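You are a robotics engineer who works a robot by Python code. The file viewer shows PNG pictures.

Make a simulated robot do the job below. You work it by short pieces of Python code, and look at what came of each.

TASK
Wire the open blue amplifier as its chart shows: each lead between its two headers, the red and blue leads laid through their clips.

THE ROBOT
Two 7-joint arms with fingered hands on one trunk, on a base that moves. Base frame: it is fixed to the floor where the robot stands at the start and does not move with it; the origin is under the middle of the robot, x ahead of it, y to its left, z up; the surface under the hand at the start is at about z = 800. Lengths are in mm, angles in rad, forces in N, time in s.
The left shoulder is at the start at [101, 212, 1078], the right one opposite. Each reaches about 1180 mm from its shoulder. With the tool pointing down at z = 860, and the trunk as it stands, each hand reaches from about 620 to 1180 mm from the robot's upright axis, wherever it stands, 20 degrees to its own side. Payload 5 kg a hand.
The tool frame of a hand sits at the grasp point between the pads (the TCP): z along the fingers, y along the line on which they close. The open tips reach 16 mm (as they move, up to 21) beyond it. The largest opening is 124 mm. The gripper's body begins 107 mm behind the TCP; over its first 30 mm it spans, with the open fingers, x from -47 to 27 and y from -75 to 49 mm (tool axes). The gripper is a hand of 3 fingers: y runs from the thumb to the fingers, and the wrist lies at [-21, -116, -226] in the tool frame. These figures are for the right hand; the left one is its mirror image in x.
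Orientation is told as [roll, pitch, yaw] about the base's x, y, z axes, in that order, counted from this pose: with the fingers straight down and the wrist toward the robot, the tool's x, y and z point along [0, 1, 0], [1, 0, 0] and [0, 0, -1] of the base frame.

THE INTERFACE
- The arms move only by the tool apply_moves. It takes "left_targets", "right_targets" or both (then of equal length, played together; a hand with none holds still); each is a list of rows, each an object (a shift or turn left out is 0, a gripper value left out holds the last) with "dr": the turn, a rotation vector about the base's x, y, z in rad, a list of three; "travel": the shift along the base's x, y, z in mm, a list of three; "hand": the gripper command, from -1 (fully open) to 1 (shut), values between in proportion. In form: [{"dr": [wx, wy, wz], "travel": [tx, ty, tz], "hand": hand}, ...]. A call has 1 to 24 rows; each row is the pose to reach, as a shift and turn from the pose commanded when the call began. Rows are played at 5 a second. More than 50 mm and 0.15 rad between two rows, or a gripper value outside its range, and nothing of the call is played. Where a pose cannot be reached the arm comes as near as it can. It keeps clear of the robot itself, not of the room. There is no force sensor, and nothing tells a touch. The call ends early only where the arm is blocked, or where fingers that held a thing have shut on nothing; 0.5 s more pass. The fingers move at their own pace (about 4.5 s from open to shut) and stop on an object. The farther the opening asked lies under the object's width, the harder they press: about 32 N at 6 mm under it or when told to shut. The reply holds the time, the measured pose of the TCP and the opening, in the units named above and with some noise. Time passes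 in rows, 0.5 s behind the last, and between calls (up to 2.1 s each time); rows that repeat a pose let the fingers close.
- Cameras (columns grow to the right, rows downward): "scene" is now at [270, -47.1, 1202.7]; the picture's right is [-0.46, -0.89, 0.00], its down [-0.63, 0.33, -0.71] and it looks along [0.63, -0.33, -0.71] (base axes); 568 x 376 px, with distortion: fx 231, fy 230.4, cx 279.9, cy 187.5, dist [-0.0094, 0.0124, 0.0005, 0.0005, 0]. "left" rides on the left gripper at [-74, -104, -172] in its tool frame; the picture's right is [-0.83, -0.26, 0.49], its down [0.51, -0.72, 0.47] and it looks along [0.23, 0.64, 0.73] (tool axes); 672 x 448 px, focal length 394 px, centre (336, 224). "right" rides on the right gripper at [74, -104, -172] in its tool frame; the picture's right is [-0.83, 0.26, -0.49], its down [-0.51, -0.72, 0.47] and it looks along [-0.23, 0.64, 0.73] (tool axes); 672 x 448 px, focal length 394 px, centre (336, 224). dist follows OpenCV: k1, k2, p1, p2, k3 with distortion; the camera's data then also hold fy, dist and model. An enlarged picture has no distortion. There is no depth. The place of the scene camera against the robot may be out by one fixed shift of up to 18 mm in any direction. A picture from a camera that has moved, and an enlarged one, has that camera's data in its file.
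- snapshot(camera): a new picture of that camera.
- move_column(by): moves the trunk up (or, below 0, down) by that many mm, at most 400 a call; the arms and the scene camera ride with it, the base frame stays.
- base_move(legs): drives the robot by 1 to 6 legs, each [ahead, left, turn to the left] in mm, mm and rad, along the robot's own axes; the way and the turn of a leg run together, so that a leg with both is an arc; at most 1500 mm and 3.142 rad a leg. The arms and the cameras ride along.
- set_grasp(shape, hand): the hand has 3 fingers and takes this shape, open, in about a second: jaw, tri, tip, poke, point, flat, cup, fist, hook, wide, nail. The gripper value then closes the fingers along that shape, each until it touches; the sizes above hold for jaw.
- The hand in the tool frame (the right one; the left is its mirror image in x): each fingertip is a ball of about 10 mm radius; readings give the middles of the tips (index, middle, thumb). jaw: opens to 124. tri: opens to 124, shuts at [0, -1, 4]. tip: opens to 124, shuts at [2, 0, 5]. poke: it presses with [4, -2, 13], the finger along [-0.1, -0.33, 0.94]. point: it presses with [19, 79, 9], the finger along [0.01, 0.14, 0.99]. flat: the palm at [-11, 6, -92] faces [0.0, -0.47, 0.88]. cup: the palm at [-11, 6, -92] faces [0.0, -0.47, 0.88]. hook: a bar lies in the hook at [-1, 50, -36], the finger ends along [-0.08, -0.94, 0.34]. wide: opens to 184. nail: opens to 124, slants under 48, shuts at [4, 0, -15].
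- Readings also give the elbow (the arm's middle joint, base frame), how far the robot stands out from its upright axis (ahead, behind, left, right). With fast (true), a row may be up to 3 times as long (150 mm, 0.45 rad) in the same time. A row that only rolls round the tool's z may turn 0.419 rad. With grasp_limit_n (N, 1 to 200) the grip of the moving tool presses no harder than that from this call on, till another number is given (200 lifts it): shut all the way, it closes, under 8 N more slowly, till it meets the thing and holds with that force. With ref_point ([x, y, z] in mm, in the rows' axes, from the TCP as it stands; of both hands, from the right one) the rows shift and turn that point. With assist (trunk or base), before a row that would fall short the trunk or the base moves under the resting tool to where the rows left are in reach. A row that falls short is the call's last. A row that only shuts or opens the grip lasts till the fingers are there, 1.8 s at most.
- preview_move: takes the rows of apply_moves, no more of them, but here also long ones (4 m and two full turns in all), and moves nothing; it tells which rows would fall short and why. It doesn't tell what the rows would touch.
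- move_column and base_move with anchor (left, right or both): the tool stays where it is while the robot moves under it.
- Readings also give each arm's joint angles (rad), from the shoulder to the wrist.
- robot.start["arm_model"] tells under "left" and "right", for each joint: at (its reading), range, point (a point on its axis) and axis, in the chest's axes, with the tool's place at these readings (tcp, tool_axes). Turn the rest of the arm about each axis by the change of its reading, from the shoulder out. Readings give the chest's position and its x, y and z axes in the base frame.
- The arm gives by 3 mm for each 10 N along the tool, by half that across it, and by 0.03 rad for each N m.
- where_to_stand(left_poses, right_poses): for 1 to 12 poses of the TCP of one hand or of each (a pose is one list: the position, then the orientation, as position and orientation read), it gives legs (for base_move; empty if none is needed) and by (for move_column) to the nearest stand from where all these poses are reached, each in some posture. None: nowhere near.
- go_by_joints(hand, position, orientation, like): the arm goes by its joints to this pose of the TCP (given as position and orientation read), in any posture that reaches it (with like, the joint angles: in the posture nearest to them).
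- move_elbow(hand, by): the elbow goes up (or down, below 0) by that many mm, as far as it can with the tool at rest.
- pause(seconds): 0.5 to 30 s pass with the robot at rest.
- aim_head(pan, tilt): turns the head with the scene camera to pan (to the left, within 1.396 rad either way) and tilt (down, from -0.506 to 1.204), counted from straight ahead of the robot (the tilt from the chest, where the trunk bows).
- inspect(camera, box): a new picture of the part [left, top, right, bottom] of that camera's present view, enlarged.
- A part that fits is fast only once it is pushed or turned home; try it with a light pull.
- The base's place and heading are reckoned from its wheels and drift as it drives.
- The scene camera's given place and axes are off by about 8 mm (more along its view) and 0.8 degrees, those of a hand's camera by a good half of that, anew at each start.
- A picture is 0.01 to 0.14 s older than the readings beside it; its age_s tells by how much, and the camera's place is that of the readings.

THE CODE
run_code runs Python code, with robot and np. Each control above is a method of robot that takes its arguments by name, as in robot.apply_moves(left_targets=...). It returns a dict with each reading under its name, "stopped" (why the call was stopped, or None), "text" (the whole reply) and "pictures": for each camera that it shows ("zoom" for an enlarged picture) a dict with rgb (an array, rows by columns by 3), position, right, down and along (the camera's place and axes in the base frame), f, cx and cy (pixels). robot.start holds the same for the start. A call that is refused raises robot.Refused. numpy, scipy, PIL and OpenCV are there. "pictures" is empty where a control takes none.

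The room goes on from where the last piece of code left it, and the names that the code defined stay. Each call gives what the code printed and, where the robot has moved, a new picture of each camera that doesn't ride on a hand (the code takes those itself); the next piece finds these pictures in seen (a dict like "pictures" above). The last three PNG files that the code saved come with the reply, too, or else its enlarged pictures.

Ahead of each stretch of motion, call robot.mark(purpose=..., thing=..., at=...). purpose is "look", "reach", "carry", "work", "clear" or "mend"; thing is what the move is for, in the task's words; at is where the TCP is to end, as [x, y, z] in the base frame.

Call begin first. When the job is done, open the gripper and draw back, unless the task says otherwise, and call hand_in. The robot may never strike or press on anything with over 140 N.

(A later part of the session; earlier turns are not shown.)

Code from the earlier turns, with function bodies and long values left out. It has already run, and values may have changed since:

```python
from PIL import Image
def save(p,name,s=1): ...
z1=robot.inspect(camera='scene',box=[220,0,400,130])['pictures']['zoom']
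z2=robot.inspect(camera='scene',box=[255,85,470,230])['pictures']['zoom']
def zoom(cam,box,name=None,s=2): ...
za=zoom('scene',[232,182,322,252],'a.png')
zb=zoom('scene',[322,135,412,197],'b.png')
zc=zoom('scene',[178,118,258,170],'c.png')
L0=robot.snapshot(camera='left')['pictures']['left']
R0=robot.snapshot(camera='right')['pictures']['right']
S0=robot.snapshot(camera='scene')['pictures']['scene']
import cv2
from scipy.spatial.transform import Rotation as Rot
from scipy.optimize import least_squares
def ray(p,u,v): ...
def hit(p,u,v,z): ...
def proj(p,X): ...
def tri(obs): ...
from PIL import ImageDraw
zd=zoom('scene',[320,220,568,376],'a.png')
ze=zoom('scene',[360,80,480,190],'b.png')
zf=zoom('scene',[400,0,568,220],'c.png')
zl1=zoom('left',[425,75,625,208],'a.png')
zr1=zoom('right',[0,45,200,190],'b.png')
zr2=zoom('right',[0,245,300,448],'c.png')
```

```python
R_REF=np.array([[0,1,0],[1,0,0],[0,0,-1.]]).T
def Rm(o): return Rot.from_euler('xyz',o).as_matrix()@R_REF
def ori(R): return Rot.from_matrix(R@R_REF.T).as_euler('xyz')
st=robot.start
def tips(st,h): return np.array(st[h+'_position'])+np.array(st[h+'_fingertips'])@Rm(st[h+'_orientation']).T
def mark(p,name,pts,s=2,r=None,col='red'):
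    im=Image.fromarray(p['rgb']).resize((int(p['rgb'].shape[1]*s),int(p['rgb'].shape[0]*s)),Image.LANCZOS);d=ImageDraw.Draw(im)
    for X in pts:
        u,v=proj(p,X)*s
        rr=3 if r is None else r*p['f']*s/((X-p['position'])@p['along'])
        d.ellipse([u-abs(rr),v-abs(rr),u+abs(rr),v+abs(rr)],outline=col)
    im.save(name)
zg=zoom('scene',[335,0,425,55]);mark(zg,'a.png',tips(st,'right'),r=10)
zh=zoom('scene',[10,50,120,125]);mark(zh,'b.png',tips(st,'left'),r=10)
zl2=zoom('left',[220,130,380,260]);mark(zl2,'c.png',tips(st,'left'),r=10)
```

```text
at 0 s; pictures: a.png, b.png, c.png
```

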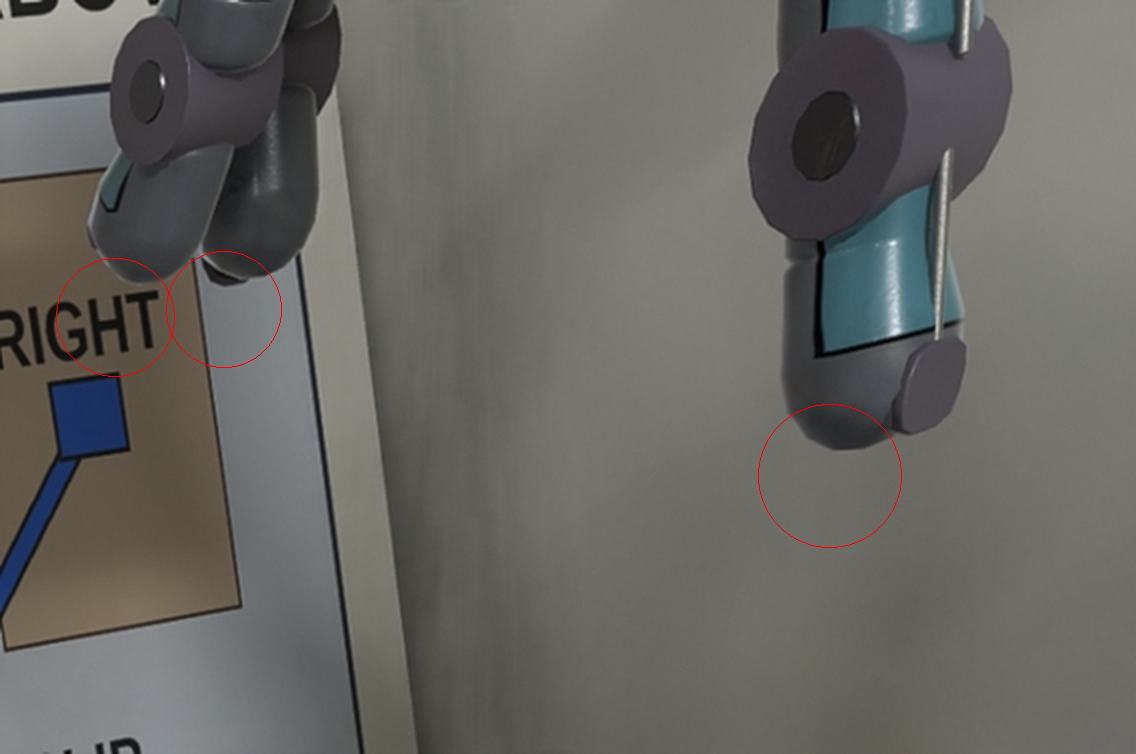

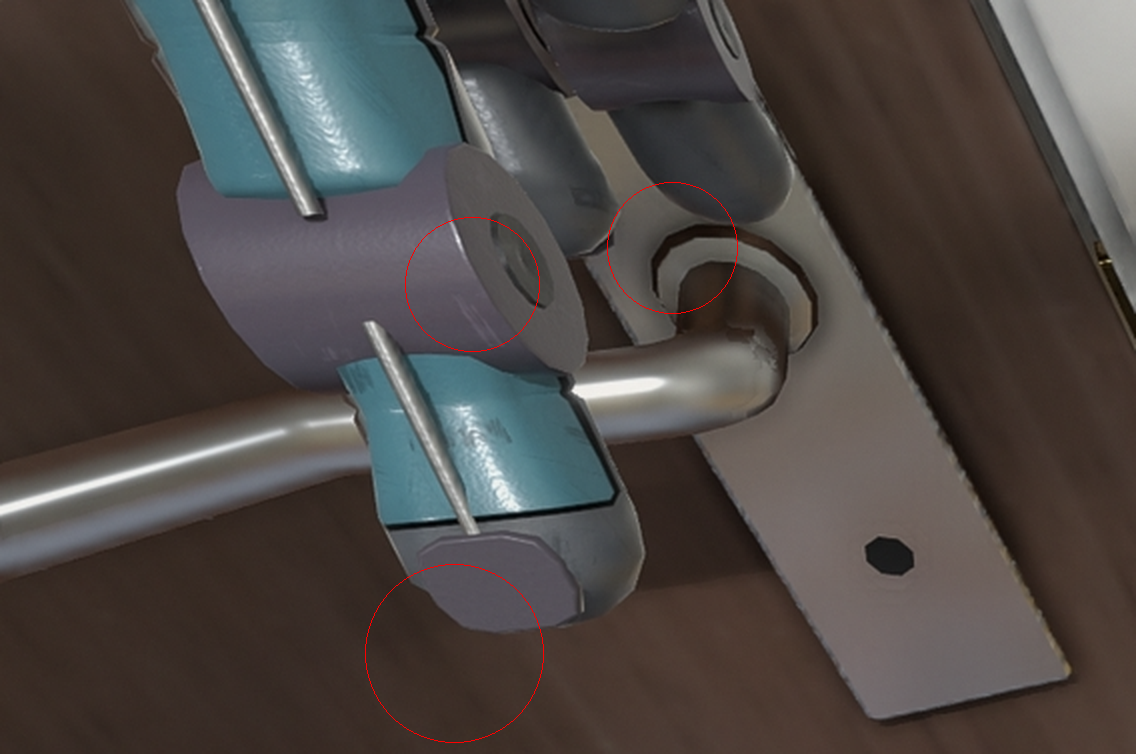

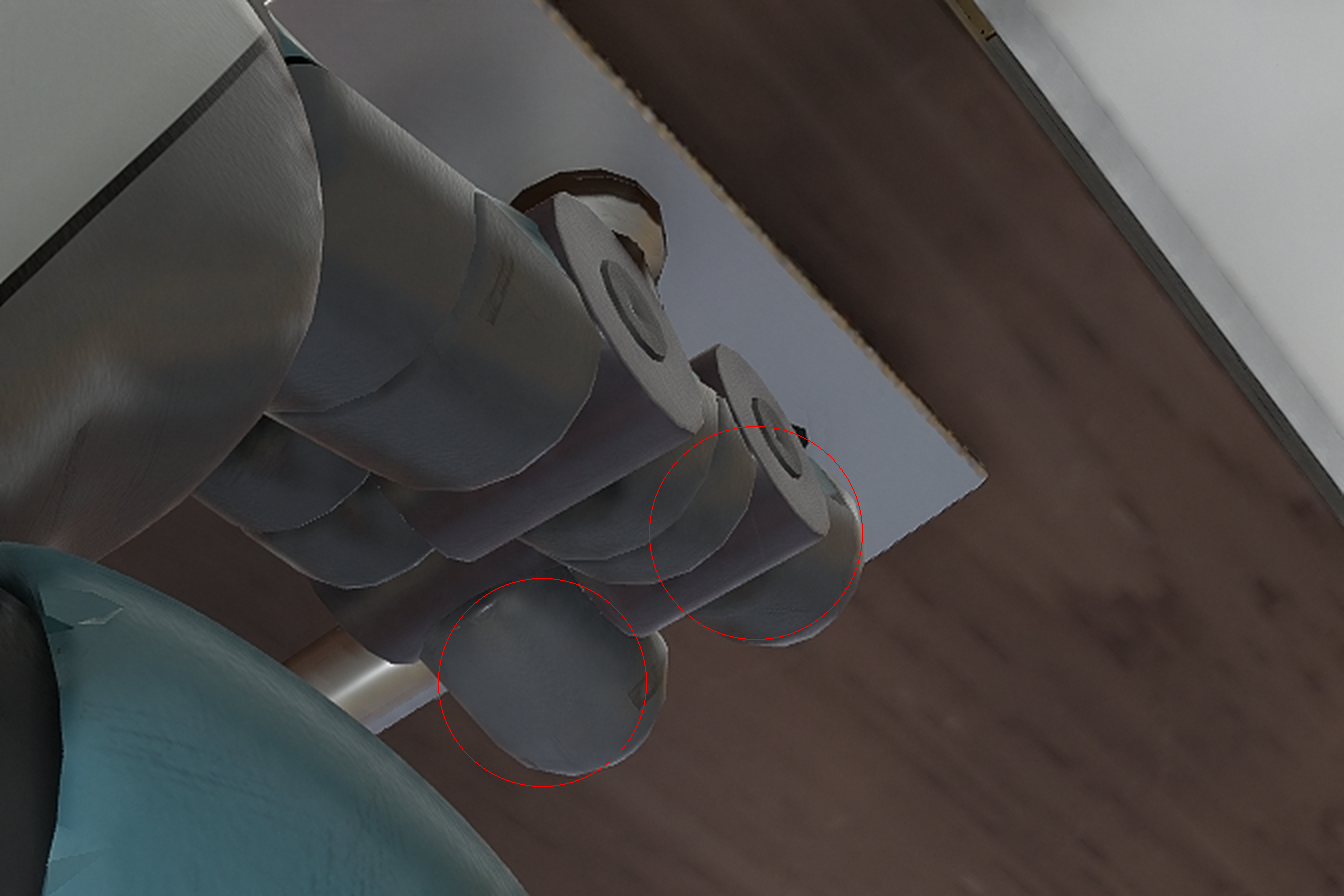

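```python
OBS=[];KNOWN={};ZG={}
def meta(p): return {k:v for k,v in p.items() if k!='rgb'}
def ob(cam,p,name,uv,s=2,sig=1.0,shot='s0'): OBS.append((cam,meta(p),name,np.array(uv,float)/s,sig,cam+shot))
cs=['fl','fr','nr','nl']
D={'scene':(zc,dict(red=[(116,218),(192,198),(224,242),(138,264)],green=[(346,170),(423,151),(453,191),(371,213)],blue=[(586,163),(660,144),(690,185),(609,206)],yel=[(779,248),(855,227),(892,269),(811,292)])),
'left':(zl1,dict(red=[(190,551),(261,506),(317,563),(238,612)],green=[(414,430),(489,381),(548,436),(469,487)],blue=[(695,357),(778,308),(842,365),(754,417)],yel=[(1003,441),(1095,388),(1176,447),(1079,505)])),
'right':(zr1,dict(red=[(160,107),(244,153),(178,201),(90,152)],green=[(380,254),(461,299),(400,348),(317,301)],blue=[(529,435),(607,480),(547,533),(466,486)],yel=[(483,655),(567,699),(504,763),(417,716)]))}
for cam,(p,d) in D.items():
    for c,l in d.items():
        for k,uv in zip(cs,l): ob(cam,p,c+'F_'+k,uv); ZG[c+'F_'+k]='plugtop'
ob('scene',zc,'tfl',(5,232),sig=2);ob('left',zl1,'tfl',(53,548),sig=2);ob('right',zr1,'tfl',(180,30),sig=2)
ob('scene',zc,'tbox',(766,24),sig=2);ob('left',zl1,'tbox',(805,52),sig=2);ZG['tfl']=ZG['tbox']='table'
ob('scene',zh,'plate',(1071,676),sig=2);ob('left',zl2,'plate',(987,477),sig=2)
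ob('scene',z2,'LEFT',(125,161),s=1);ob('right',zr2,'LEFT',(428,314))
ob('scene',z2,'bolt',(220,86),s=1);ob('right',zr2,'bolt',(1052,427))
ob('scene',zb,'scrLfr',(38,261));ob('right',zr2,'scrLfr',(448,606))
ob('scene',zb,'clipLb',(199,383));ob('right',zr2,'clipLb',(346,850))
ob('scene',za,'knot1',(70,275));ob('left',L0,'knot1',(1056,620),s=1.6,sig=.5)
ZG['knot1']='table'
tr=tips(st,'right');tl=tips(st,'left')
for n,p,uv,X in [('ri',zg,(145,228),tr[0]),('rm',zg,(258,222),tr[1]),('rt',zg,(853,380),tr[2]),('li',zh,(730,160),tl[0]),('lt',zh,(555,545),tl[2])]:
    ob('scene',p,n,uv,sig=3);KNOWN[n]=(X,1.5)
ob('left',zl2,'li',(765,545),sig=5)
def axes(p): return np.array([p['right'],p['down'],p['along']]).T
def fix(p,c,e=None):
    q=dict(p);A=axes(p);q['position']=p['position']+A@c[:3];A=A@Rot.from_rotvec(c[3:6]).as_matrix()
    if len(c)>6: q['position']=q['position']+c[6:9]
    if e is not None:
        q['position']=q['position']+e[:3];A=Rot.from_rotvec(e[3:]).as_matrix()@A
    q['right'],q['down'],q['along']=A.T;return q
CAL={'scene':np.zeros(9),'left':np.zeros(6),'right':np.zeros(6)};PT={}
PRI={'scene':np.array([5,5,8,.009,.009,.009,8,8,8]),'left':np.array([3,3,4,.005,.005,.005]),'right':np.array([3,3,4,.005,.005,.005])}
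def BA(verbose=True):
    names=sorted({o[2] for o in OBS});zn=sorted({ZG[n] for n in names if n in ZG})
    for n in names:
        if n not in PT:
            oo=[(fix(o[1],CAL[o[0]]),*o[3]) for o in OBS if o[2]==n]
            PT[n]=KNOWN[n][0] if n in KNOWN else (tri(oo)[0] if len(oo)>1 else hit(*oo[0],830))
    x0=np.concatenate([CAL['scene'],CAL['left'],CAL['right']]+[PT[n] for n in names]+[[np.mean([PT[n][2] for n in names if ZG.get(n)==g])] for g in zn])
    def un(x): return {'scene':x[:9],'left':x[9:15],'right':x[15:21]},{n:x[21+3*i:24+3*i] for i,n in enumerate(names)},dict(zip(zn,x[21+3*len(names):]))
    def f(x):
        C,P,Z=un(x);r=[];cache={}
        for cam,p,n,uv,sig,shot in OBS: r+=list((proj(fix(p,C[cam]),P[n])-uv)/sig)
        for c in C: r+=list(C[c]/PRI[c])
        for n in names:
            if n in KNOWN: r+=list((P[n]-KNOWN[n][0])/KNOWN[n][1])
            if n in ZG: r.append((P[n][2]-Z[ZG[n]])/.2)
        return np.array(r)
    s=least_squares(f,x0,x_scale='jac');C,P,Z=un(s.x);CAL.update(C);PT.update(P)
    if verbose:
        print('rms',np.sqrt(np.mean(s.fun**2)),C,Z)
        for i,o in enumerate(OBS):
            if np.abs(s.fun[2*i:2*i+2]).max()>2: print(o[0],o[2],s.fun[2*i:2*i+2])
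    return Z
BA()
for n in PT: print(n,PT[n])
```

```text
rms 0.43584477357461926 {'scene': array([-1.651,  4.02 , -1.552, -0.003, -0.002,  0.002, -5.453,  7.633, -6.178]), 'left': array([-1.665, -0.034, -6.17 , -0.002,  0.001,  0.008]), 'right': array([ 3.073, -2.81 , -0.148,  0.003,  0.003, -0.   ])} {'plugtop': np.float64(816.3324085272521), 'table': np.float64(802.1620281097701)}
LEFT [ 690.516 -324.413  832.445]
blueF_fl [ 910.731 -163.057  816.37 ]
blueF_fr [ 910.687 -179.829  816.363]
blueF_nl [ 891.46  -162.723  816.32 ]
blueF_nr [ 891.225 -180.108  816.374]
bolt [ 715.988 -458.484  870.819]
clipLb [ 594.689 -372.116  816.558]
greenF_fl [ 932.241 -116.09   816.338]
greenF_fr [ 932.818 -132.983  816.301]
greenF_nl [ 912.753 -116.677  816.318]
greenF_nr [ 913.091 -133.983  816.368]
knot1 [603.213 -91.482 802.166]
li [ 740.731   54.863 1075.992]
lt [ 596.965   62.776 1076.721]
plate [867.107  68.652 933.435]
redF_fl [935.99  -67.571 816.363]
redF_fr [936.703 -84.051 816.304]
redF_nl [916.238 -68.089 816.28 ]
redF_nr [916.386 -85.717 816.34 ]
ri [ 737.181 -447.088 1103.378]
rm [ 738.22  -472.631 1102.311]
rt [ 594.663 -456.616 1104.155]
scrLfr [ 640.858 -362.87   820.654]
tbox [ 975.938 -225.344  802.163]
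tfl [968.682 -46.227 802.156]
yelF_fl [ 858.535 -189.102  816.294]
yelF_fr [ 858.745 -205.943  816.293]
yelF_nl [ 839.233 -189.477  816.317]
yelF_nr [ 839.412 -206.833  816.375]
at 0 s; pictures: none, as the robot has not moved
```

```python
def F(p,cam): return fix(p,CAL[cam])
def H(p,cam,uv,z,s=2): return hit(F(p,cam),uv[0]/s,uv[1]/s,z)
def T2(*a): return tri([(F(p,c),uv[0]/s,uv[1]/s) for p,c,uv,s in a])
for n,uv in dict(A=(725,411),B=(508,252),C=(880,342),D=(658,189),TONE=(267,624)).items(): print(n,H(zb,'scene',uv,832.4))
for n,uv in dict(RIGHT=(257,284),ECHO=(594,472)).items(): print(n,H(ze,'scene',uv,832.4))
print('slot A',[H(zb,'scene',uv,832.4) for uv in [(688,413),(739,389),(762,409),(712,434)]])
print('head A',[H(zb,'scene',uv,832.4) for uv in [(642,410),(735,368),(803,424),(712,468)]])
for n,l in dict(red=[(186,553),(272,515),(319,592),(228,637)],blue=[(594,508),(679,473),(728,549),(641,590)],yel=[(635,180),(707,149),(757,208),(682,241)],green=[(155,76),(229,50),(267,105),(190,135)]).items():
    P=np.array([H(za,'scene',uv,816.3) for uv in l]);print(n,P.mean(0),P[:,:2].ravel())
print('wall',[H(zd,'scene',uv,0) for uv in [(80,112),(235,293),(633,752)]])
print('table',H(ze,'scene',(864,583),802),H(ze,'scene',(790,538),802),H(S0,'scene',(504,562),802))
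print('heatsink R base',H(ze,'scene',(443,362),812),H(ze,'scene',(477,345),812))
for z in (860,870,880,890): print(z,'hs top',H(ze,'scene',(493,240),z),H(ze,'scene',(259,125),z),'backwall',H(ze,'scene',(288,65),z))
for z in (830,840,850): print(z,'amp corner',H(ze,'scene',(837,475),z),H(zf,'scene',(329,724),z))
print('amp corner bottom',H(za,'scene',(1120,425),808))
print('clipL base',[H(zb,'scene',uv,816.5) for uv in [(152,346),(199,383),(302,341)]])
print('clipR base',[H(zb,'scene',uv,816.5) for uv in [(679,132),(731,163),(817,127)]])
for z in (838,842,846): print(z,'clipL top',[H(zb,'scene',uv,z) for uv in [(191,246),(221,272),(281,209),(313,234)]])
print('clipL top r',[H(zr2,'right',uv,842) for uv in [(392,773),(360,826),(516,816),(486,866)]])
print('chart',T2((z1,'scene',(167,120),1),(R0,'right',(402,121),1.6)),T2((z1,'scene',(203,284),1),(R0,'right',(294,305),1.6)),T2((z1,'scene',(324,253),1),(R0,'right',(485,407),1.6)),T2((z1,'scene',(115,62),1),(R0,'right',(383,2),1.6)))
print('chart bl',T2((z1,'scene',(140,357),1),(R0,'right',(137,312),1.6)))
zi=zoom('scene',[325,140,385,180],'a.png');zj=zoom('right',[60,405,135,448],'b.png');zk=zoom('scene',[235,215,300,255],'c.png')
```

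```text
A [ 524.891 -444.882  832.4  ]
B [ 584.689 -442.302  832.4  ]
C [ 526.142 -488.628  832.4  ]
D [ 586.621 -486.4    832.4  ]
TONE [ 519.656 -326.633  832.4  ]
RIGHT [ 700.472 -594.574  832.4  ]
ECHO [ 531.039 -606.283  832.4  ]
slot A [array([ 527.871, -437.958,  832.4  ]), array([ 528.598, -452.321,  832.4  ]), array([ 521.907, -451.815,  832.4  ]), array([ 520.931, -437.522,  832.4  ])]
head A [array([ 532.825, -430.561,  832.4  ]), array([ 533.836, -456.449,  832.4  ]), array([ 514.763, -455.578,  832.4  ]), array([ 513.458, -430.171,  832.4  ])]
red [509.66 -94.94 816.3 ] [ 519.166  -86.19   519.505 -102.988  500.485 -104.133  499.485  -86.448]
blue [ 483.76  -164.045  816.3  ] [ 493.473 -155.545  492.984 -173.002  474.409 -172.776  474.174 -154.858]
yel [ 551.673 -209.337  816.3  ] [ 560.818 -200.302  561.449 -217.629  542.501 -218.579  541.922 -200.836]
green [ 625.44  -132.497  816.3  ] [ 635.188 -123.691  635.132 -140.624  615.988 -141.611  615.451 -124.061]
wall [array([ 762.975, -678.682,    0.   ]), array([ 495.335, -687.966,    0.   ]), array([  35.317, -707.594,    0.   ])]
table [ 455.093 -684.297  802.   ] [ 486.487 -685.154  802.   ] [430.255 -69.378 802.   ]
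heatsink R base [ 634.446 -649.813  812.   ] [ 637.356 -674.683  812.   ]
860 hs top [ 647.259 -669.643  860.   ] [ 781.228 -662.707  860.   ] backwall [ 827.726 -727.344  860.   ]
870 hs top [ 635.746 -650.721  870.   ] [ 765.713 -643.992  870.   ] backwall [ 810.822 -706.698  870.   ]
880 hs top [ 624.233 -631.799  880.   ] [ 750.198 -625.277  880.   ] backwall [ 793.918 -686.052  880.   ]
890 hs top [ 612.719 -612.876  890.   ] [ 734.683 -606.562  890.   ] backwall [ 777.014 -665.406  890.   ]
830 amp corner [ 487.214 -691.76   830.   ] [ 474.374 -263.173  830.   ]
840 amp corner [ 481.035 -673.788  840.   ] [ 468.547 -256.95   840.   ]
850 amp corner [ 474.856 -655.816  850.   ] [ 462.72  -250.727  850.   ]
amp corner bottom [ 468.306 -256.148  808.   ]
clipL base [array([ 609.196, -370.839,  816.5  ]), array([ 594.691, -372.125,  816.5  ]), array([ 595.587, -400.089,  816.5  ])]
clipR base [array([ 615.264, -526.455,  816.5  ]), array([ 600.545, -528.11 ,  816.5  ]), array([ 601.724, -556.225,  816.5  ])]
838 clipL top [array([ 612.278, -378.989,  838.   ]), array([ 602.278, -379.037,  838.   ]), array([ 613.698, -403.772,  838.   ]), array([ 603.608, -404.145,  838.   ])]
842 clipL top [array([ 608.349, -375.146,  842.   ]), array([ 598.461, -375.193,  842.   ]), array([ 609.753, -399.651,  842.   ]), array([ 599.776, -400.02 ,  842.   ])]
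846 clipL top [array([ 604.42 , -371.302,  846.   ]), array([ 594.644, -371.349,  846.   ]), array([ 605.808, -395.529,  846.   ]), array([ 595.944, -395.894,  846.   ])]
clipL top r [array([ 607.184, -372.277,  842.   ]), array([ 597.352, -372.559,  842.   ]), array([ 608.221, -397.292,  842.   ]), array([ 598.758, -397.159,  842.   ])]
chart (array([ 885.32 , -333.024, 1038.062]), [0.7, 0.7]) (array([ 814.777, -330.905,  917.201]), [1.03, 1.03]) (array([ 821.147, -476.788,  916.658]), [0.68, 0.68]) (array([ 906.292, -295.194, 1081.133]), [0.2, 0.2])
chart bl (array([ 780.595, -249.332,  876.605]), [2.01, 2.01])
at 0 s; pictures: a.png, b.png, c.png
```

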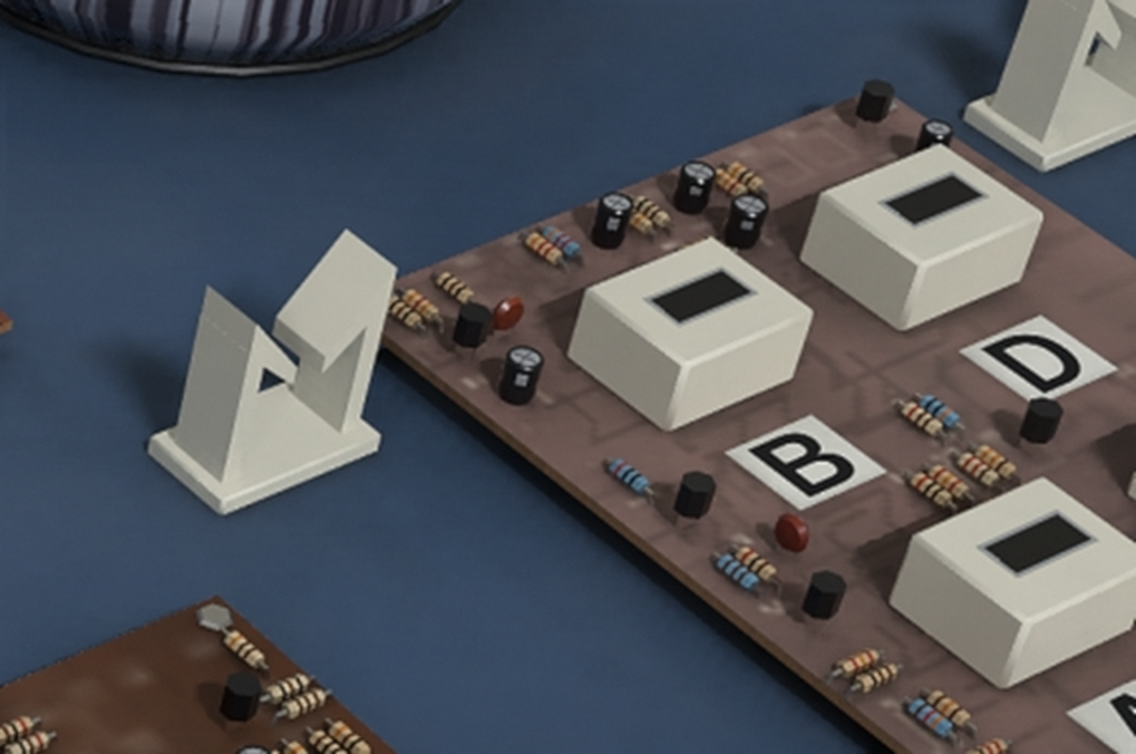

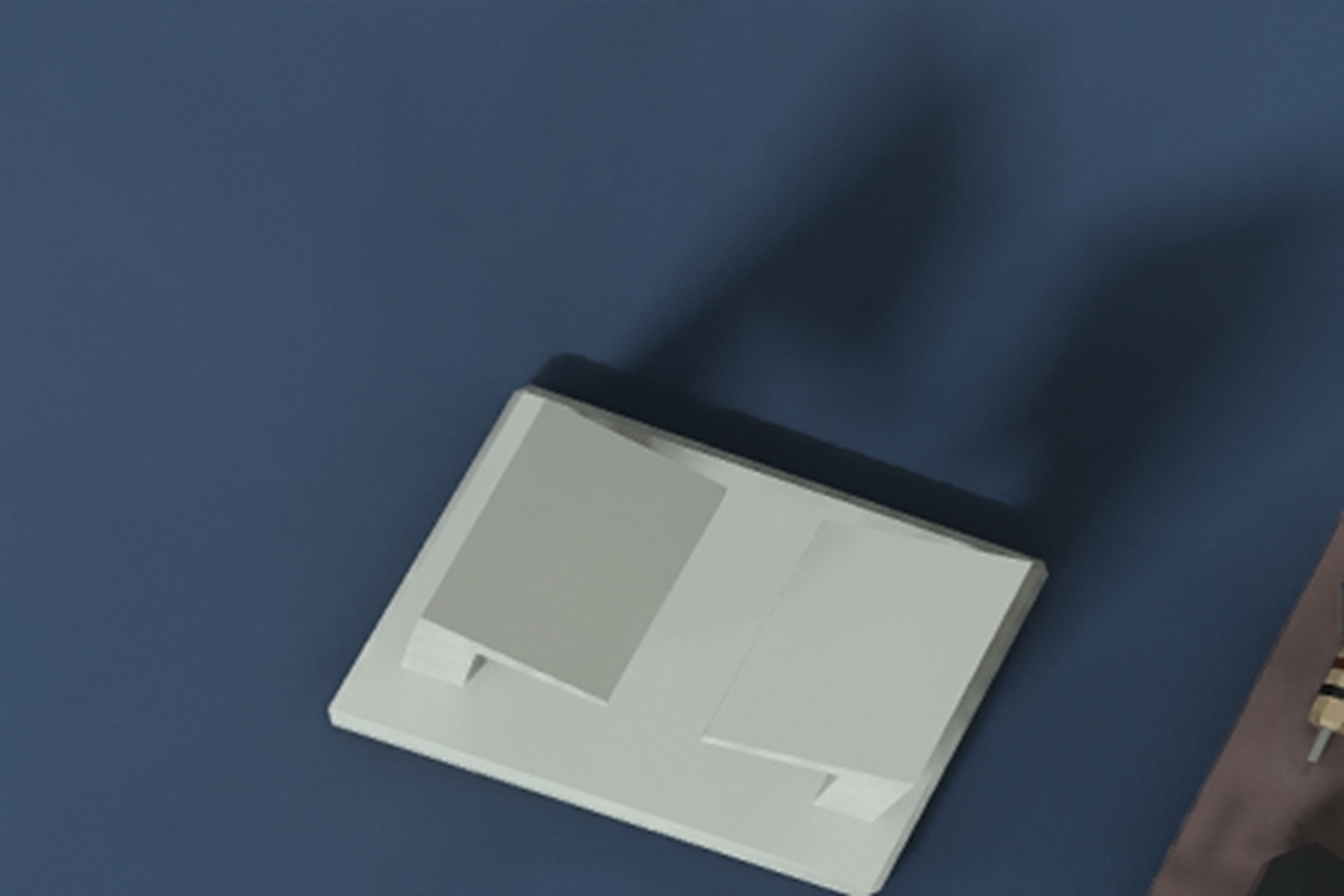

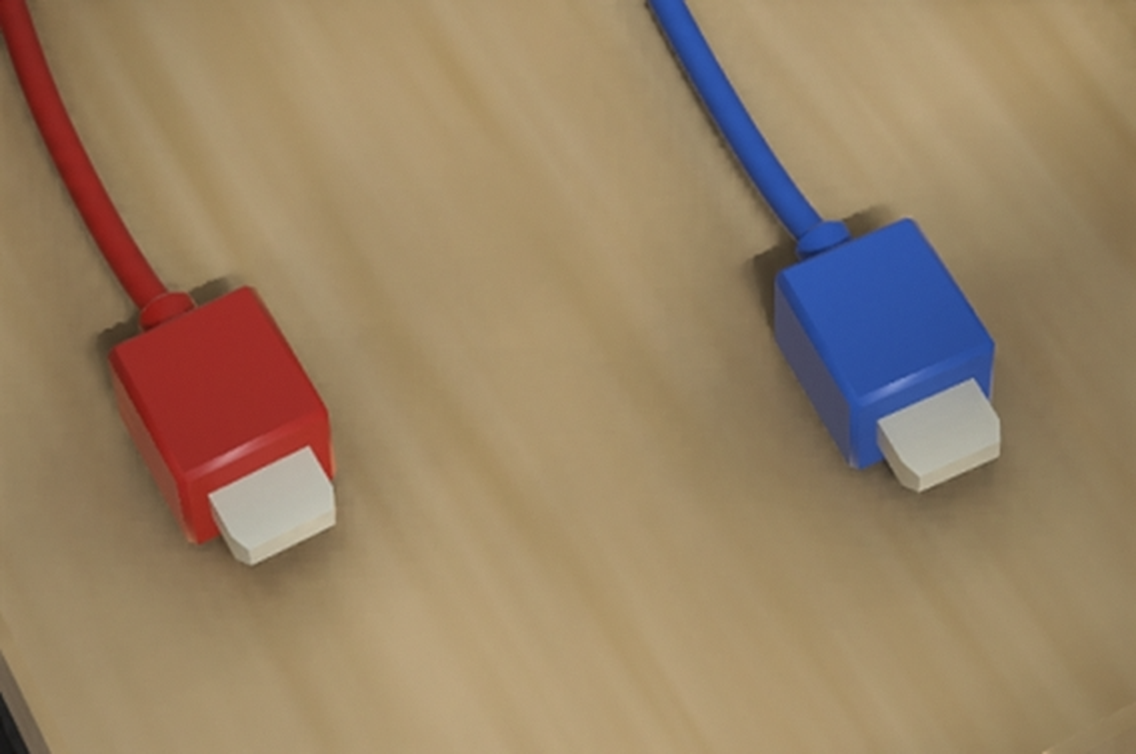

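```python
AM=robot.start['arm_model']
def chest(st): return np.array(st['chest position']),np.array(st['chest axes']).T
def fk(h,q,ch):
    m=AM[h];R=np.eye(3);t=np.zeros(3);pts=[];ax=[]
    for i in range(7):
        a=np.array(m['axis'][i]);a=a/np.linalg.norm(a);p=np.array(m['point'][i])
        pts.append(R@p+t);ax.append(R@a)
        Ri=cv2.Rodrigues(a*(q[i]-m['at'][i]))[0]
        t=R@(p-Ri@p)+t;R=R@Ri
    c,C=ch
    return c+C@(R@np.array(m['tcp'])+t),C@R@np.array(m['tool_axes']).T,np.array(pts)@C.T+c,np.array(ax)@C.T
print(fk('left',st['left_joint angles'],chest(st))[:3])
def Rz(d): return Rot.from_euler('z',d,degrees=True).as_matrix()
def Ry(d): return Rot.from_euler('y',d,degrees=True).as_matrix()
def Rx(d): return Rot.from_euler('x',d,degrees=True).as_matrix()
def RT(psi,tilt): return Rz(psi)@R_REF@Ry(tilt)   # tilt>0: fingers point toward the untilted tool x
def rv(R): return Rot.from_matrix(R).as_rotvec()
def prev(h,poses,st,shift=(0,0,0)):
    p0=np.array(st[h+'_position']);R0=Rm(st[h+'_orientation'])
    rows=[dict(travel=(np.array(p)-shift-p0).tolist(),dr=rv(R@R0.T).tolist()) for p,R in poses]
    return robot.preview_move(**{h+'_targets':rows})
r=prev('left',[((530,-95,880),RT(-90,-45)),((510,-95,812),RT(-90,-45)),((510,-95,920),RT(-90,-45)),((525,-445,920),RT(-88,45)),((525,-445,845),RT(-88,45))],st)
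print(r)
r=prev('left',[((530,-95,950),RT(-90,0)),((700,-595,920),RT(-88,45)),((700,-595,845),RT(-88,45))],st)
print(r['text'])
r=prev('left',[((650,-120,900),RT(90,-45)),((650,-120,812),RT(90,-45))],st)
print(r['text'])
```

```text
(array([ 670.277,   61.871, 1077.305]), array([[-0.   ,  1.   ,  0.001],
       [ 1.   ,  0.   , -0.   ],
       [-0.   ,  0.001, -1.   ]]), array([[ 101.566,  127.4  , 1076.988],
       [ 101.566,  211.2  , 1076.988],
       [ 220.939,  289.993, 1064.894],
       [ 517.062,  450.24 , 1057.285],
       [ 552.617,  336.312, 1141.125],
       [ 554.321,   83.158, 1302.718],
       [ 587.4  ,   83.162, 1258.826]]))
{'stopped': None, 'text': 'every row is in reach\nleft fingertips at the last pose, as now bent (base frame): [[524.0, -517.0, 835.0], [542.0, -516.0, 852.0], [524.0, -374.0, 842.0]]', 'every row is in reach': '', 'left fingertips at the last pose, as now bent (base frame)': [[524.0, -517.0, 835.0], [542.0, -516.0, 852.0], [524.0, -374.0, 842.0]], 'pictures': {}}
left hand would fall short: row 2, 3 (row 2: the arm would meet the other arm; short by 92.0 mm and 0.157 rad; no clear posture reaches the last pose from here; it does with the base -71.0 mm ahead and -71.0 to the left; it does with the tool turned by [-0.122, -0.192, -0.14] rad about the base axes; with assist the robot looks for a place from which the rows are in reach)
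left fingertips at the last pose, as now bent (base frame): [[699.0, -667.0, 835.0], [717.0, -666.0, 852.0], [699.0, -524.0, 842.0]]
left hand would fall short: row 1, 2 (row 1: joint 6, 7 at its end (1 is at the shoulder); short by 80.0 mm and 0.541 rad; another posture of the arm reaches the last pose; with assist the robot looks for a place from which the rows are in reach)
left fingertips at the last pose, as now bent (base frame): [[659.0, -50.0, 814.0], [642.0, -50.0, 796.0], [651.0, -193.0, 809.0]]
at 0 s; pictures: scene
```

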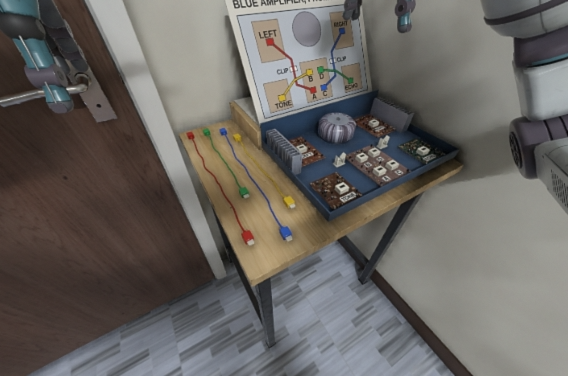

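```python
def ik(h,p,R,q0,ch,it=60,pull=0.0,qref=None):
    q=np.array(q0,float);lo,hi=np.array(AM[h]['range']).T
    for k in range(it):
        t,Rr,P,A=fk(h,q,ch)
        e=np.r_[(p-t)/300,rv(R@Rr.T)]
        if np.linalg.norm(e)<1e-3 and pull==0: break
        J=np.vstack([np.cross(A,t-P).T/300,A.T])
        Ji=J.T@np.linalg.inv(J@J.T+1e-3*np.eye(6));dq=Ji@e
        if pull: dq+=(np.eye(7)-np.linalg.pinv(J)@J)@(-pull*((q-(lo+hi)/2)/((hi-lo)/2))**5)
        dq*=min(1,.4/np.abs(dq).max());q=np.clip(q+dq,lo,hi)
    t,Rr,P,A=fk(h,q,ch)
    return q,np.linalg.norm(np.r_[(p-t)/300,rv(R@Rr.T)]),np.minimum(q-lo,hi-q).min(),P
KEY={'pickN':((500,-130,812),RT(-90,-45)),'A near':((525,-445,845),RT(-88,45)),'pickF+90':((680,-130,812),RT(100,-45)),'mid':((680,-200,920),RT(0,0)),'LEFT':((690,-324,845),RT(-88,45)),'RIGHT':((700,-595,845),RT(-88,45)),'ECHO near':((531,-606,845),RT(-88,45)),'TONE near':((520,-327,845),RT(-88,45)),'pickF-90':((680,-130,812),RT(-80,45)),'B far':((585,-442,845),RT(-88,-45)),'ECHO far':((531,-606,845),RT(-88,-45)),'LEFT+90':((690,-324,845),RT(92,-45))}
rng=np.random.default_rng(0)
import time;t0=time.time()
for h,sh in (('left',(0,0,0)),('right',(-200,100,0))):
    c,C=chest(st);ch=(c+sh,C);lo,hi=np.array(AM[h]['range']).T
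    print(h,sh)
    for n,(p,R) in KEY.items():
        sol=[]
        for k in range(8):
            q0=np.array(st[h+'_joint angles']);q0[4:]=rng.uniform(lo,hi)[4:]*.8
            q,e,m,P=ik(h,np.array(p),R,q0,ch,it=50,pull=.2)
            if e<.02 and not any(np.abs(q-s[0]).max()<.6 for s in sol): sol.append((q,m,P))
        for q,m,P in sol: print('  ',n,q.round(2),round(m,2),P[3].round())
print(time.time()-t0)
```

```text
left (0, 0, 0)
   pickN [ 2.37  0.41 -2.03  1.8  -0.38  0.86  2.54] 0.47 [ 550.  372. 1135.]
   pickN [ 2.73  0.11 -2.53  1.8  -2.74 -0.87 -1.25] 0.04 [ 532.  244. 1287.]
   A near [ 1.74 -0.24 -1.42  1.84  0.3  -1.49  0.04] 0.16 [512.  63. 877.]
   pickF+90 [ 2.51 -0.18 -2.1   1.71  1.47 -1.87 -2.48] 0.13 [ 551.   96. 1199.]
   mid [ 2.37  0.19 -1.58  1.86  1.08 -1.61  1.67] 0.4 [ 573.  264. 1151.]
   mid [ 2.46  0.18 -1.67  1.86 -1.99  1.52 -1.43] 0.48 [ 565.  262. 1191.]
   LEFT [ 1.95  0.1  -1.45  1.84  0.54 -1.16  0.01] 0.5 [566. 225. 958.]
   LEFT [ 1.54 -0.03 -1.06  1.84 -2.79  1.36  2.71] 0.07 [486. 164. 794.]
   TONE near [ 1.96  0.   -1.55  2.13  0.44 -1.46  0.28] 0.38 [566. 178. 961.]
   pickF-90 [ 1.82  0.47 -1.39  2.17  0.45 -1.23  0.04] 0.35 [513. 396. 915.]
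   B far [ 2.26 -0.24 -1.89  0.97 -0.32  1.06  2.65] 0.16 [ 558.   64. 1088.]
   B far [ 1.87 -0.25 -1.2   0.97  1.93 -1.35 -0.18] 0.15 [535.  60. 936.]
   B far [ 2.5  -0.39 -2.37  0.97 -2.75 -1.07 -0.83] 0.01 [ 524.    7. 1178.]
right (-200, 100, 0)
   A near [-0.39  1.72  0.77  2.14  0.5  -1.35  2.77] 0.24 [  -3. -582. 1105.]
   A near [ 0.94  0.3   0.36  2.14 -0.19 -1.62  1.35] 0.37 [  67. -265.  653.]
   A near [ 0.79  0.87  0.06  2.14  0.15 -1.63  1.98] 0.37 [ -16. -479.  779.]
   A near [ 1.12 -0.06  0.6   2.14  2.75  1.49 -2.2 ] 0.11 [ 151. -103.  667.]
   A near [ 1.32  1.43 -0.82  2.14 -2.71  1.44 -0.56] 0.15 [ -20. -582. 1020.]
   pickF+90 [ 1.51  0.86 -0.74  1.64 -1.54  0.97  1.57] 0.87 [ 171. -459.  885.]
   pickF+90 [ 1.52  0.87 -0.77  1.64  1.61 -0.95 -1.57] 0.87 [ 171. -462.  890.]
   pickF+90 [ 1.96  1.01 -1.42  1.64 -1.19  0.65  1.48] 0.87 [ 179. -498. 1013.]
   pickF+90 [-0.43  2.35  0.6   1.64  0.2   0.36  0.46] 0.22 [ 222. -440. 1219.]
   mid [ 1.52  0.11  0.12  1.66  0.08 -1.9  -0.11] 0.1 [ 290. -169.  801.]
   mid [ 1.7   0.74 -0.64  1.66  0.83 -1.58  0.52] 0.43 [ 236. -419.  923.]
   mid [ 2.21  0.95 -1.43  1.66 -1.99  1.22 -2.38] 0.62 [ 210. -480. 1083.]
   LEFT [-0.26  2.54  0.33  1.81  0.87 -1.04 -3.  ] 0.0 [ 238. -372. 1300.]
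   LEFT [ 2.17  1.02 -1.71  1.81 -2.61  1.49 -0.4 ] 0.26 [ 182. -501. 1062.]
   LEFT [-0.4   2.33  0.63  1.81 -2.37  1.22 -0.06] 0.23 [ 215. -443. 1226.]
   LEFT [ 1.21  0.05  0.18  1.81 -0.53 -1.49  1.4 ] 0.45 [ 189. -141.  694.]
   RIGHT [ 1.22  0.79 -0.07  1.48  0.15 -1.29  1.72] 0.72 [ 116. -451.  814.]
   RIGHT [ 1.55  0.03  0.86  1.48  2.64  1.12 -2.36] 0.22 [ 294. -153.  804.]
   RIGHT [-0.3   2.14  0.38  1.48 -2.37  0.77 -0.33] 0.43 [ 138. -508. 1210.]
   RIGHT [ 1.49  0.09  0.76  1.48 -0.45 -1.16  0.88] 0.49 [ 276. -179.  784.]
   ECHO near [ 0.04  2.51 -0.44  1.89  0.28 -0.58 -2.49] 0.06 [ 141. -409. 1369.]
   ECHO near [ 1.35  0.04  0.91  1.89 -0.28 -1.37  0.64] 0.44 [ 228. -160.  729.]
   ECHO near [ 0.18  1.5   0.32  1.89 -2.63  1.1  -0.74] 0.24 [ -77. -590. 1043.]
   TONE near [ 1.   -0.1   0.33  2.25  2.61  1.58 -2.  ] 0.25 [104. -74. 644.]
   TONE near [-0.13  2.2   0.34  2.25 -2.49  1.36  0.14] 0.26 [ 128. -492. 1263.]
   TONE near [ 1.93  1.28 -1.48  2.25 -2.7   1.67 -0.37] 0.17 [  65. -561. 1033.]
   TONE near [ 0.92  0.66 -0.11  2.25 -0.07 -1.84  1.93] 0.17 [  41. -403.  722.]
   TONE near [ 0.95  0.08  0.22  2.25 -0.44 -1.68  1.32] 0.26 [  82. -160.  635.]
   pickF-90 [ 1.12 -0.01 -0.13  1.88 -0.57 -1.57  1.57] 0.39 [ 155. -102.  670.]
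   pickF-90 [ 2.28  0.74 -1.92  1.88 -2.56  1.56 -0.18] 0.31 [ 276. -412. 1091.]
   pickF-90 [ 1.11 -0.15 -0.02  1.88  2.47  1.48 -1.7 ] 0.25 [148. -38. 672.]
   B far [ 1.85 -0.11  0.9   0.95 -1.9  -1.78  0.38] 0.22 [358. -89. 932.]
   B far [ 2.23 -0.2   1.78  0.95  0.45  1.47 -2.48] 0.21 [ 378.  -53. 1082.]
   ECHO far [ 1.85  0.11  0.93  0.92 -1.82 -1.64  0.28] 0.36 [ 352. -191.  931.]
   ECHO far [ 2.37  0.85 -2.08  0.92 -1.99  1.98 -1.95] 0.03 [ 239. -451. 1113.]
   LEFT+90 [-0.33  2.17  0.5   1.47  0.06  0.56  0.57] 0.39 [ 154. -497. 1212.]
   LEFT+90 [ 1.33  0.8  -0.21  1.47  1.49 -1.3  -1.73] 0.71 [ 145. -450.  839.]
   LEFT+90 [ 1.52  1.04 -0.67  1.47 -1.34  1.02  1.39] 0.99 [ 121. -513.  931.]
2.5514209270477295
at 0 s; pictures: none, as the robot has not moved
```

```python
KEY={'pickN+90':((500,-130,812),RT(90,45)),'A+90':((525,-445,845),RT(92,-45)),'C+90':((526,-489,845),RT(92,-45)),'TONE+90':((520,-327,900),RT(92,-45)),'pickF+90':((680,-130,812),RT(120,-45)),'LEFT+90':((690,-324,845),RT(92,-45)),'mid':((620,-250,950),RT(0,0)),'pickF-60':((680,-130,812),RT(-60,45)),'LEFT':((690,-324,845),RT(-88,45)),'RIGHT':((700,-595,845),RT(-88,45)),'ECHOn':((531,-606,845),RT(-88,45)),'clipR':((590,-541,830),RT(-88,0)),'ECHOf':((531,-606,845),RT(-88,-45))}
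print(list(KEY))
for sh in [(0,100,0),(0,100,150),(0,100,280),(-100,100,0),(-100,100,150),(-100,100,280),(-200,100,0),(-200,100,150)]:
    c,C=chest(st);ch=(c+sh,C);out=[];ey=[]
    for n,(p,R) in KEY.items():
        best=(-1,None)
        for q0 in ([1.5,.87,-.7,1.64,1.6,-1,-1.5],[1.2,.6,0,1.6,.1,-1.4,1.6],[1.6,.8,-.5,1.7,.8,-1.5,.4],[1.85,.11,.93,.92,-1.8,-1.6,.3]):
            q,e,m,P=ik('right',np.array(p),R,q0,ch,it=50,pull=.2)
            if e<.02 and m>best[0]: best=(m,P,q)
        out.append(round(best[0],2));ey.append(0 if best[1] is None else int(best[1][3][1]))
    print(sh,np.array(out),min(ey))
```

```text
['pickN+90', 'A+90', 'C+90', 'TONE+90', 'pickF+90', 'LEFT+90', 'mid', 'pickF-60', 'LEFT', 'RIGHT', 'ECHOn', 'clipR', 'ECHOf']
(0, 100, 0) [0.39 0.46 0.56 0.2  0.5  0.52 0.22 0.08 0.19 0.54 0.27 0.22 0.35] -590
(0, 100, 150) [0.47 0.55 0.66 0.26 0.62 0.62 0.2  0.25 0.32 0.66 0.4  0.34 0.34] -580
(0, 100, 280) [0.5  0.72 0.82 0.41 0.76 0.78 0.28 0.48 0.52 0.84 0.6  0.4  0.36] -582
(-100, 100, 0) [0.3  0.62 0.66 0.37 0.77 0.76 0.45 0.32 0.41 0.63 0.43 0.26 0.39] -589
(-100, 100, 150) [0.37 0.71 0.81 0.43 0.83 0.85 0.44 0.47 0.55 0.87 0.55 0.29 0.4 ] -591
(-100, 100, 280) [0.4  0.88 0.98 0.57 0.7  1.02 0.51 0.64 0.57 0.85 0.74 0.37 0.45] -583
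(-200, 100, 0) [0.19 0.82 0.73 0.58 0.68 0.95 0.59 0.54 0.46 0.71 0.63 0.3  0.38] -577
(-200, 100, 150) [0.24 0.92 1.02 0.64 0.74 1.12 0.7  0.68 0.6  0.93 0.74 0.33 0.43] -582
at 0 s; pictures: none, as the robot has not moved
```

```python
robot.mark(purpose='reach',thing='red lead, near plug',at=[510,-95,812])
r=robot.base_move(legs=[[-90,100,0]]);print(r['stopped'],r['robot x, y, heading'])
r=robot.move_column(by=130);print(r['stopped'])
st=robot.set_grasp(shape='tip',hand='right');print(st['text'])
S1=robot.snapshot(camera='scene')['pictures']['scene'];R1=robot.snapshot(camera='right')['pictures']['right']
print(meta(S1))
mark(R1,'a.png',tips(st,'right'),1.6,r=10);save(S1,'b.png',2)
```

```text
None [-90.8, 100.2, -0.001]
None
t: 4.8
left_position: [578.4, 161.4, 1208.6]
left_orientation: [0.001, 0.002, 0.001]
left_width: 123.7
left_shape: jaw
left_fingertips: [[-9.0, 71.6, 4.2], [16.8, 70.7, 4.9], [0.2, -72.6, 2.0]]
left_joint angles: [1.986, 0.557, -0.883, 2.039, 1.068, -2.011, 1.143]
left_elbow: [408.4, 538.2, 1177.2]
right_position: [573.6, -358.1, 1236.6]
right_orientation: [-0.001, 0.003, 0.001]
right_width: 116.5
right_shape: tip
right_fingertips: [[1.7, 71.7, 2.7], [-13.0, -3.4, -55.9], [-0.4, -72.1, 2.1]]
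right_joint angles: [1.595, 1.018, -0.227, 1.88, 1.143, -1.944, 0.41]
right_elbow: [234.0, -512.9, 1110.1]
trunk travel left (down, up): [-397.0, 167.0]
robot x, y, heading: [-91.3, 100.7, -0.001]
stands out: [765.0, 272.0, 533.0, 708.0]
chest position: [-29.4, 100.2, 1210.7]
chest axes: [[0.8661, -0.0005, -0.4999], [0.0006, 1.0, 0.0], [0.4999, -0.0003, 0.8661]]
head pan, tilt: [-0.483, 0.785]
{'position': array([ 146.9,   52.3, 1333.3]), 'right': array([-0.465, -0.885,  0.   ]), 'down': array([-0.626,  0.329, -0.707]), 'along': array([ 0.626, -0.329, -0.707]), 'f': 231.0, 'cx': 279.9, 'cy': 187.5, 'fy': 230.4, 'dist': array([-0.009,  0.012,  0.001,  0.001,  0.   ]), 'model': 'radial', 'age_s': 0.025}
at 5 s; pictures: scene, a.png, b.png
```

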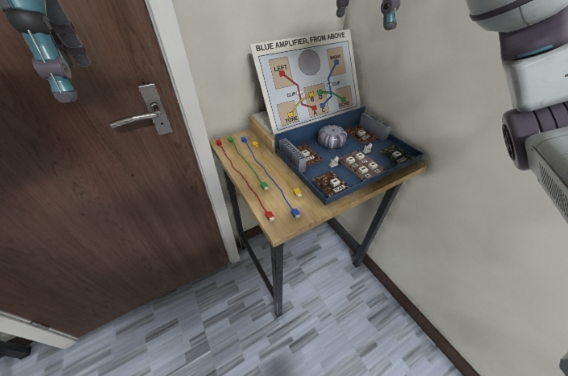

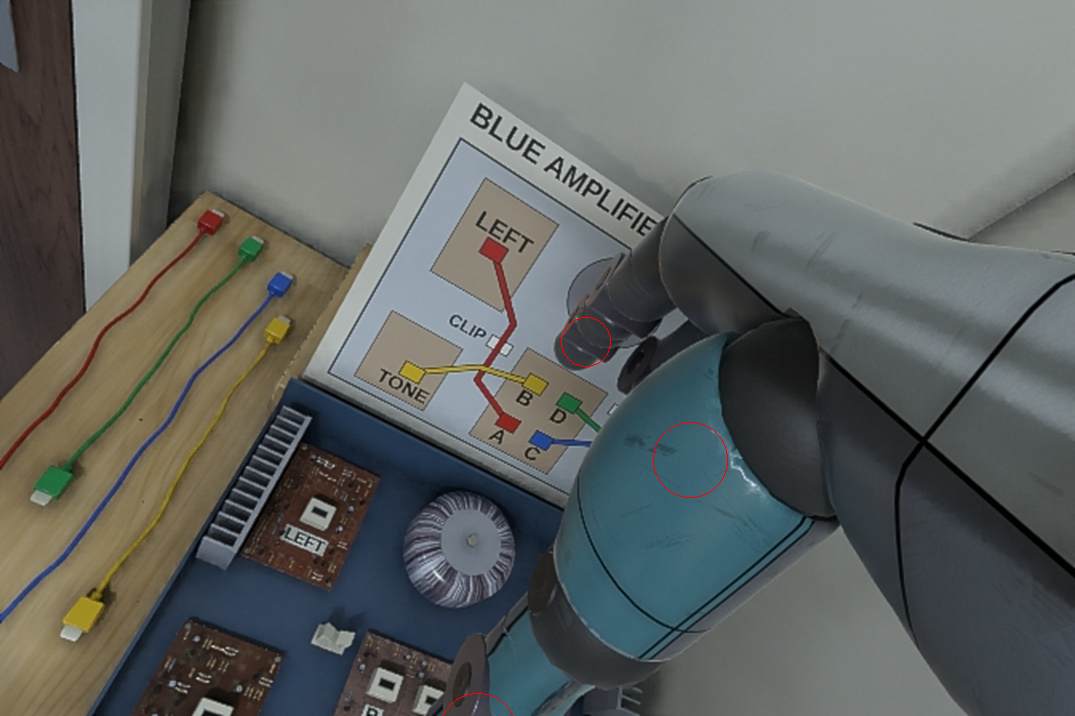

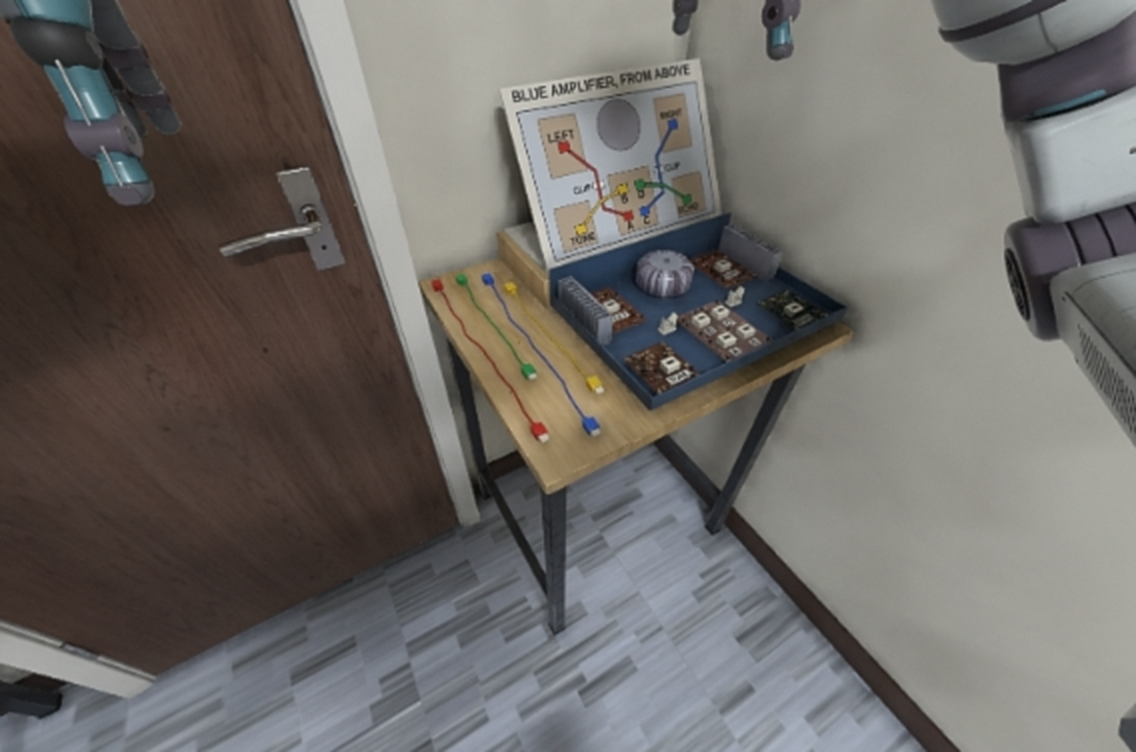

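```python
SZ={'scene':(568,376),'left':(672,448),'right':(672,448)}
def snap(cam): return robot.snapshot(camera=cam)['pictures'][cam]
for i in range(3):
    p=snap('right');print(p['position'],p['along']*1000)
def zoomat(cam,X,half,full=None,name=None,s=2):
    full=full or snap(cam);q=F(full,cam);W,Hh=SZ[cam]
    d=(np.asarray(X)-q['position'])@q['along']
    if d<20: return None
    u,v=proj(q,X)
    if not(3<u<W-3 and 3<v<Hh-3): return None
    hh=min(max(half*q['f']/d,Hh/12),Hh/2);hw=hh*W/Hh
    u=np.clip(u,hw,W-hw);v=np.clip(v,hh,Hh-hh)
    return zoom(cam,[float(u-hw),float(v-hh),float(u+hw),float(v+hh)],name,s)
HD={'A':(524.9,-444.9),'B':(584.7,-442.3),'C':(526.1,-488.6),'D':(586.6,-486.4),'TONE':(519.7,-326.6),'RIGHT':(700.5,-594.6),'ECHO':(531,-606.3),'LEFT':(690.5,-324.4)}
for n in HD: PT[n]=np.r_[HD[n],832.4];ZG[n]='head'
YAW=2.2
def ortho(q,c,half,res,R=np.eye(3)):
    # top view: up = +x, left = +y
    hx,hy=(half,half) if np.isscalar(half) else half
    gx=np.arange(hx,-hx-1e-6,-res);gy=np.arange(hy,-hy-1e-6,-res);X,Y=np.meshgrid(gx,gy,indexing='ij')
    P=np.asarray(c)+np.stack([X,Y,0*X],-1)@R.T;uv=proj(q,P).astype(np.float32)-.5
    return cv2.remap(q['rgb'],uv[...,0],uv[...,1],cv2.INTER_LINEAR),P
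def slot(cam,n,full):
    z=zoomat(cam,PT[n],22,full)
    if z is None: return None
    q=F(z,cam);im,P=ortho(q,PT[n],20,.2,Rz(YAW));g=cv2.GaussianBlur(im.astype(np.float32).mean(2),(0,0),.7)
    Tm=np.ones((75,105),np.float32);Tm[22:53,19:86]=0
    m=cv2.matchTemplate(g,Tm,cv2.TM_CCOEFF_NORMED);_,sc,_,(j,i)=cv2.minMaxLoc(m)
    sub=g[i:i+75,j:j+105];lo=np.median(sub[28:47,25:80]);hi=np.median(sub[Tm>0])
    w=np.clip((lo+.6*(hi-lo)-sub)/(.3*(hi-lo)),0,1);w[:14]=0;w[-14:]=0;w[:,:11]=0;w[:,-11:]=0
    X=(P[i:i+75,j:j+105]*w[...,None]).sum((0,1))/(w.sum()+1e-9)
    return dict(z=z,X=X,uv=proj(q,X),sc=sc,area=w.sum()*.04,im=im)
def slots(cam,shot,names=None,add=True,name=None):
    full=snap(cam);ims=[]
    for n in names or HD:
        s=slot(cam,n,full)
        if s is None: continue
        ok=s['sc']>.88 and 74<s['area']<100
        print(cam,n,'ok' if ok else '--',round(s['sc'],2),round(s['area'],1),(s['X']-PT[n])[:2])
        if ok and add: ob(cam,s['z'],n,s['uv'],s=1,sig=.7,shot=shot)
        ims.append(s['im'])
    if name and ims: Image.fromarray(np.hstack(ims)).save(name)
slots('scene','s1',name='a.png');slots('right','s1',name='b.png')
zr3=zoom('right',[80,105,230,225],'c.png')
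```

```text
[ 471.  -283.6 1410. ] [ 637.8 -231.5 -734.6]
[ 471.  -283.6 1410. ] [ 637.8 -231.5 -734.6]
[ 471.  -283.6 1410. ] [ 637.8 -231.5 -734.6]
scene A ok 0.96 78.0 [-2.111 -1.089]
scene B ok 0.96 76.6 [-1.9   -1.299]
scene C ok 0.96 77.0 [-1.776 -1.207]
scene D ok 0.96 76.7 [-2.241 -1.081]
scene TONE ok 0.96 78.5 [-1.575 -1.423]
scene RIGHT ok 0.94 76.1 [-1.858 -1.4  ]
scene ECHO ok 0.95 79.6 [-2.062 -1.316]
scene LEFT ok 0.95 76.6 [-2.222 -1.912]
right B ok 0.96 76.4 [-2.51  -0.251]
right D -- 0.52 107.0 [-2.664 -1.643]
right RIGHT -- 0.23 72.8 [ 7.405 -5.174]
right LEFT ok 0.96 76.6 [-3.546 -0.405]
at 8 s; pictures: a.png, b.png, c.png
```

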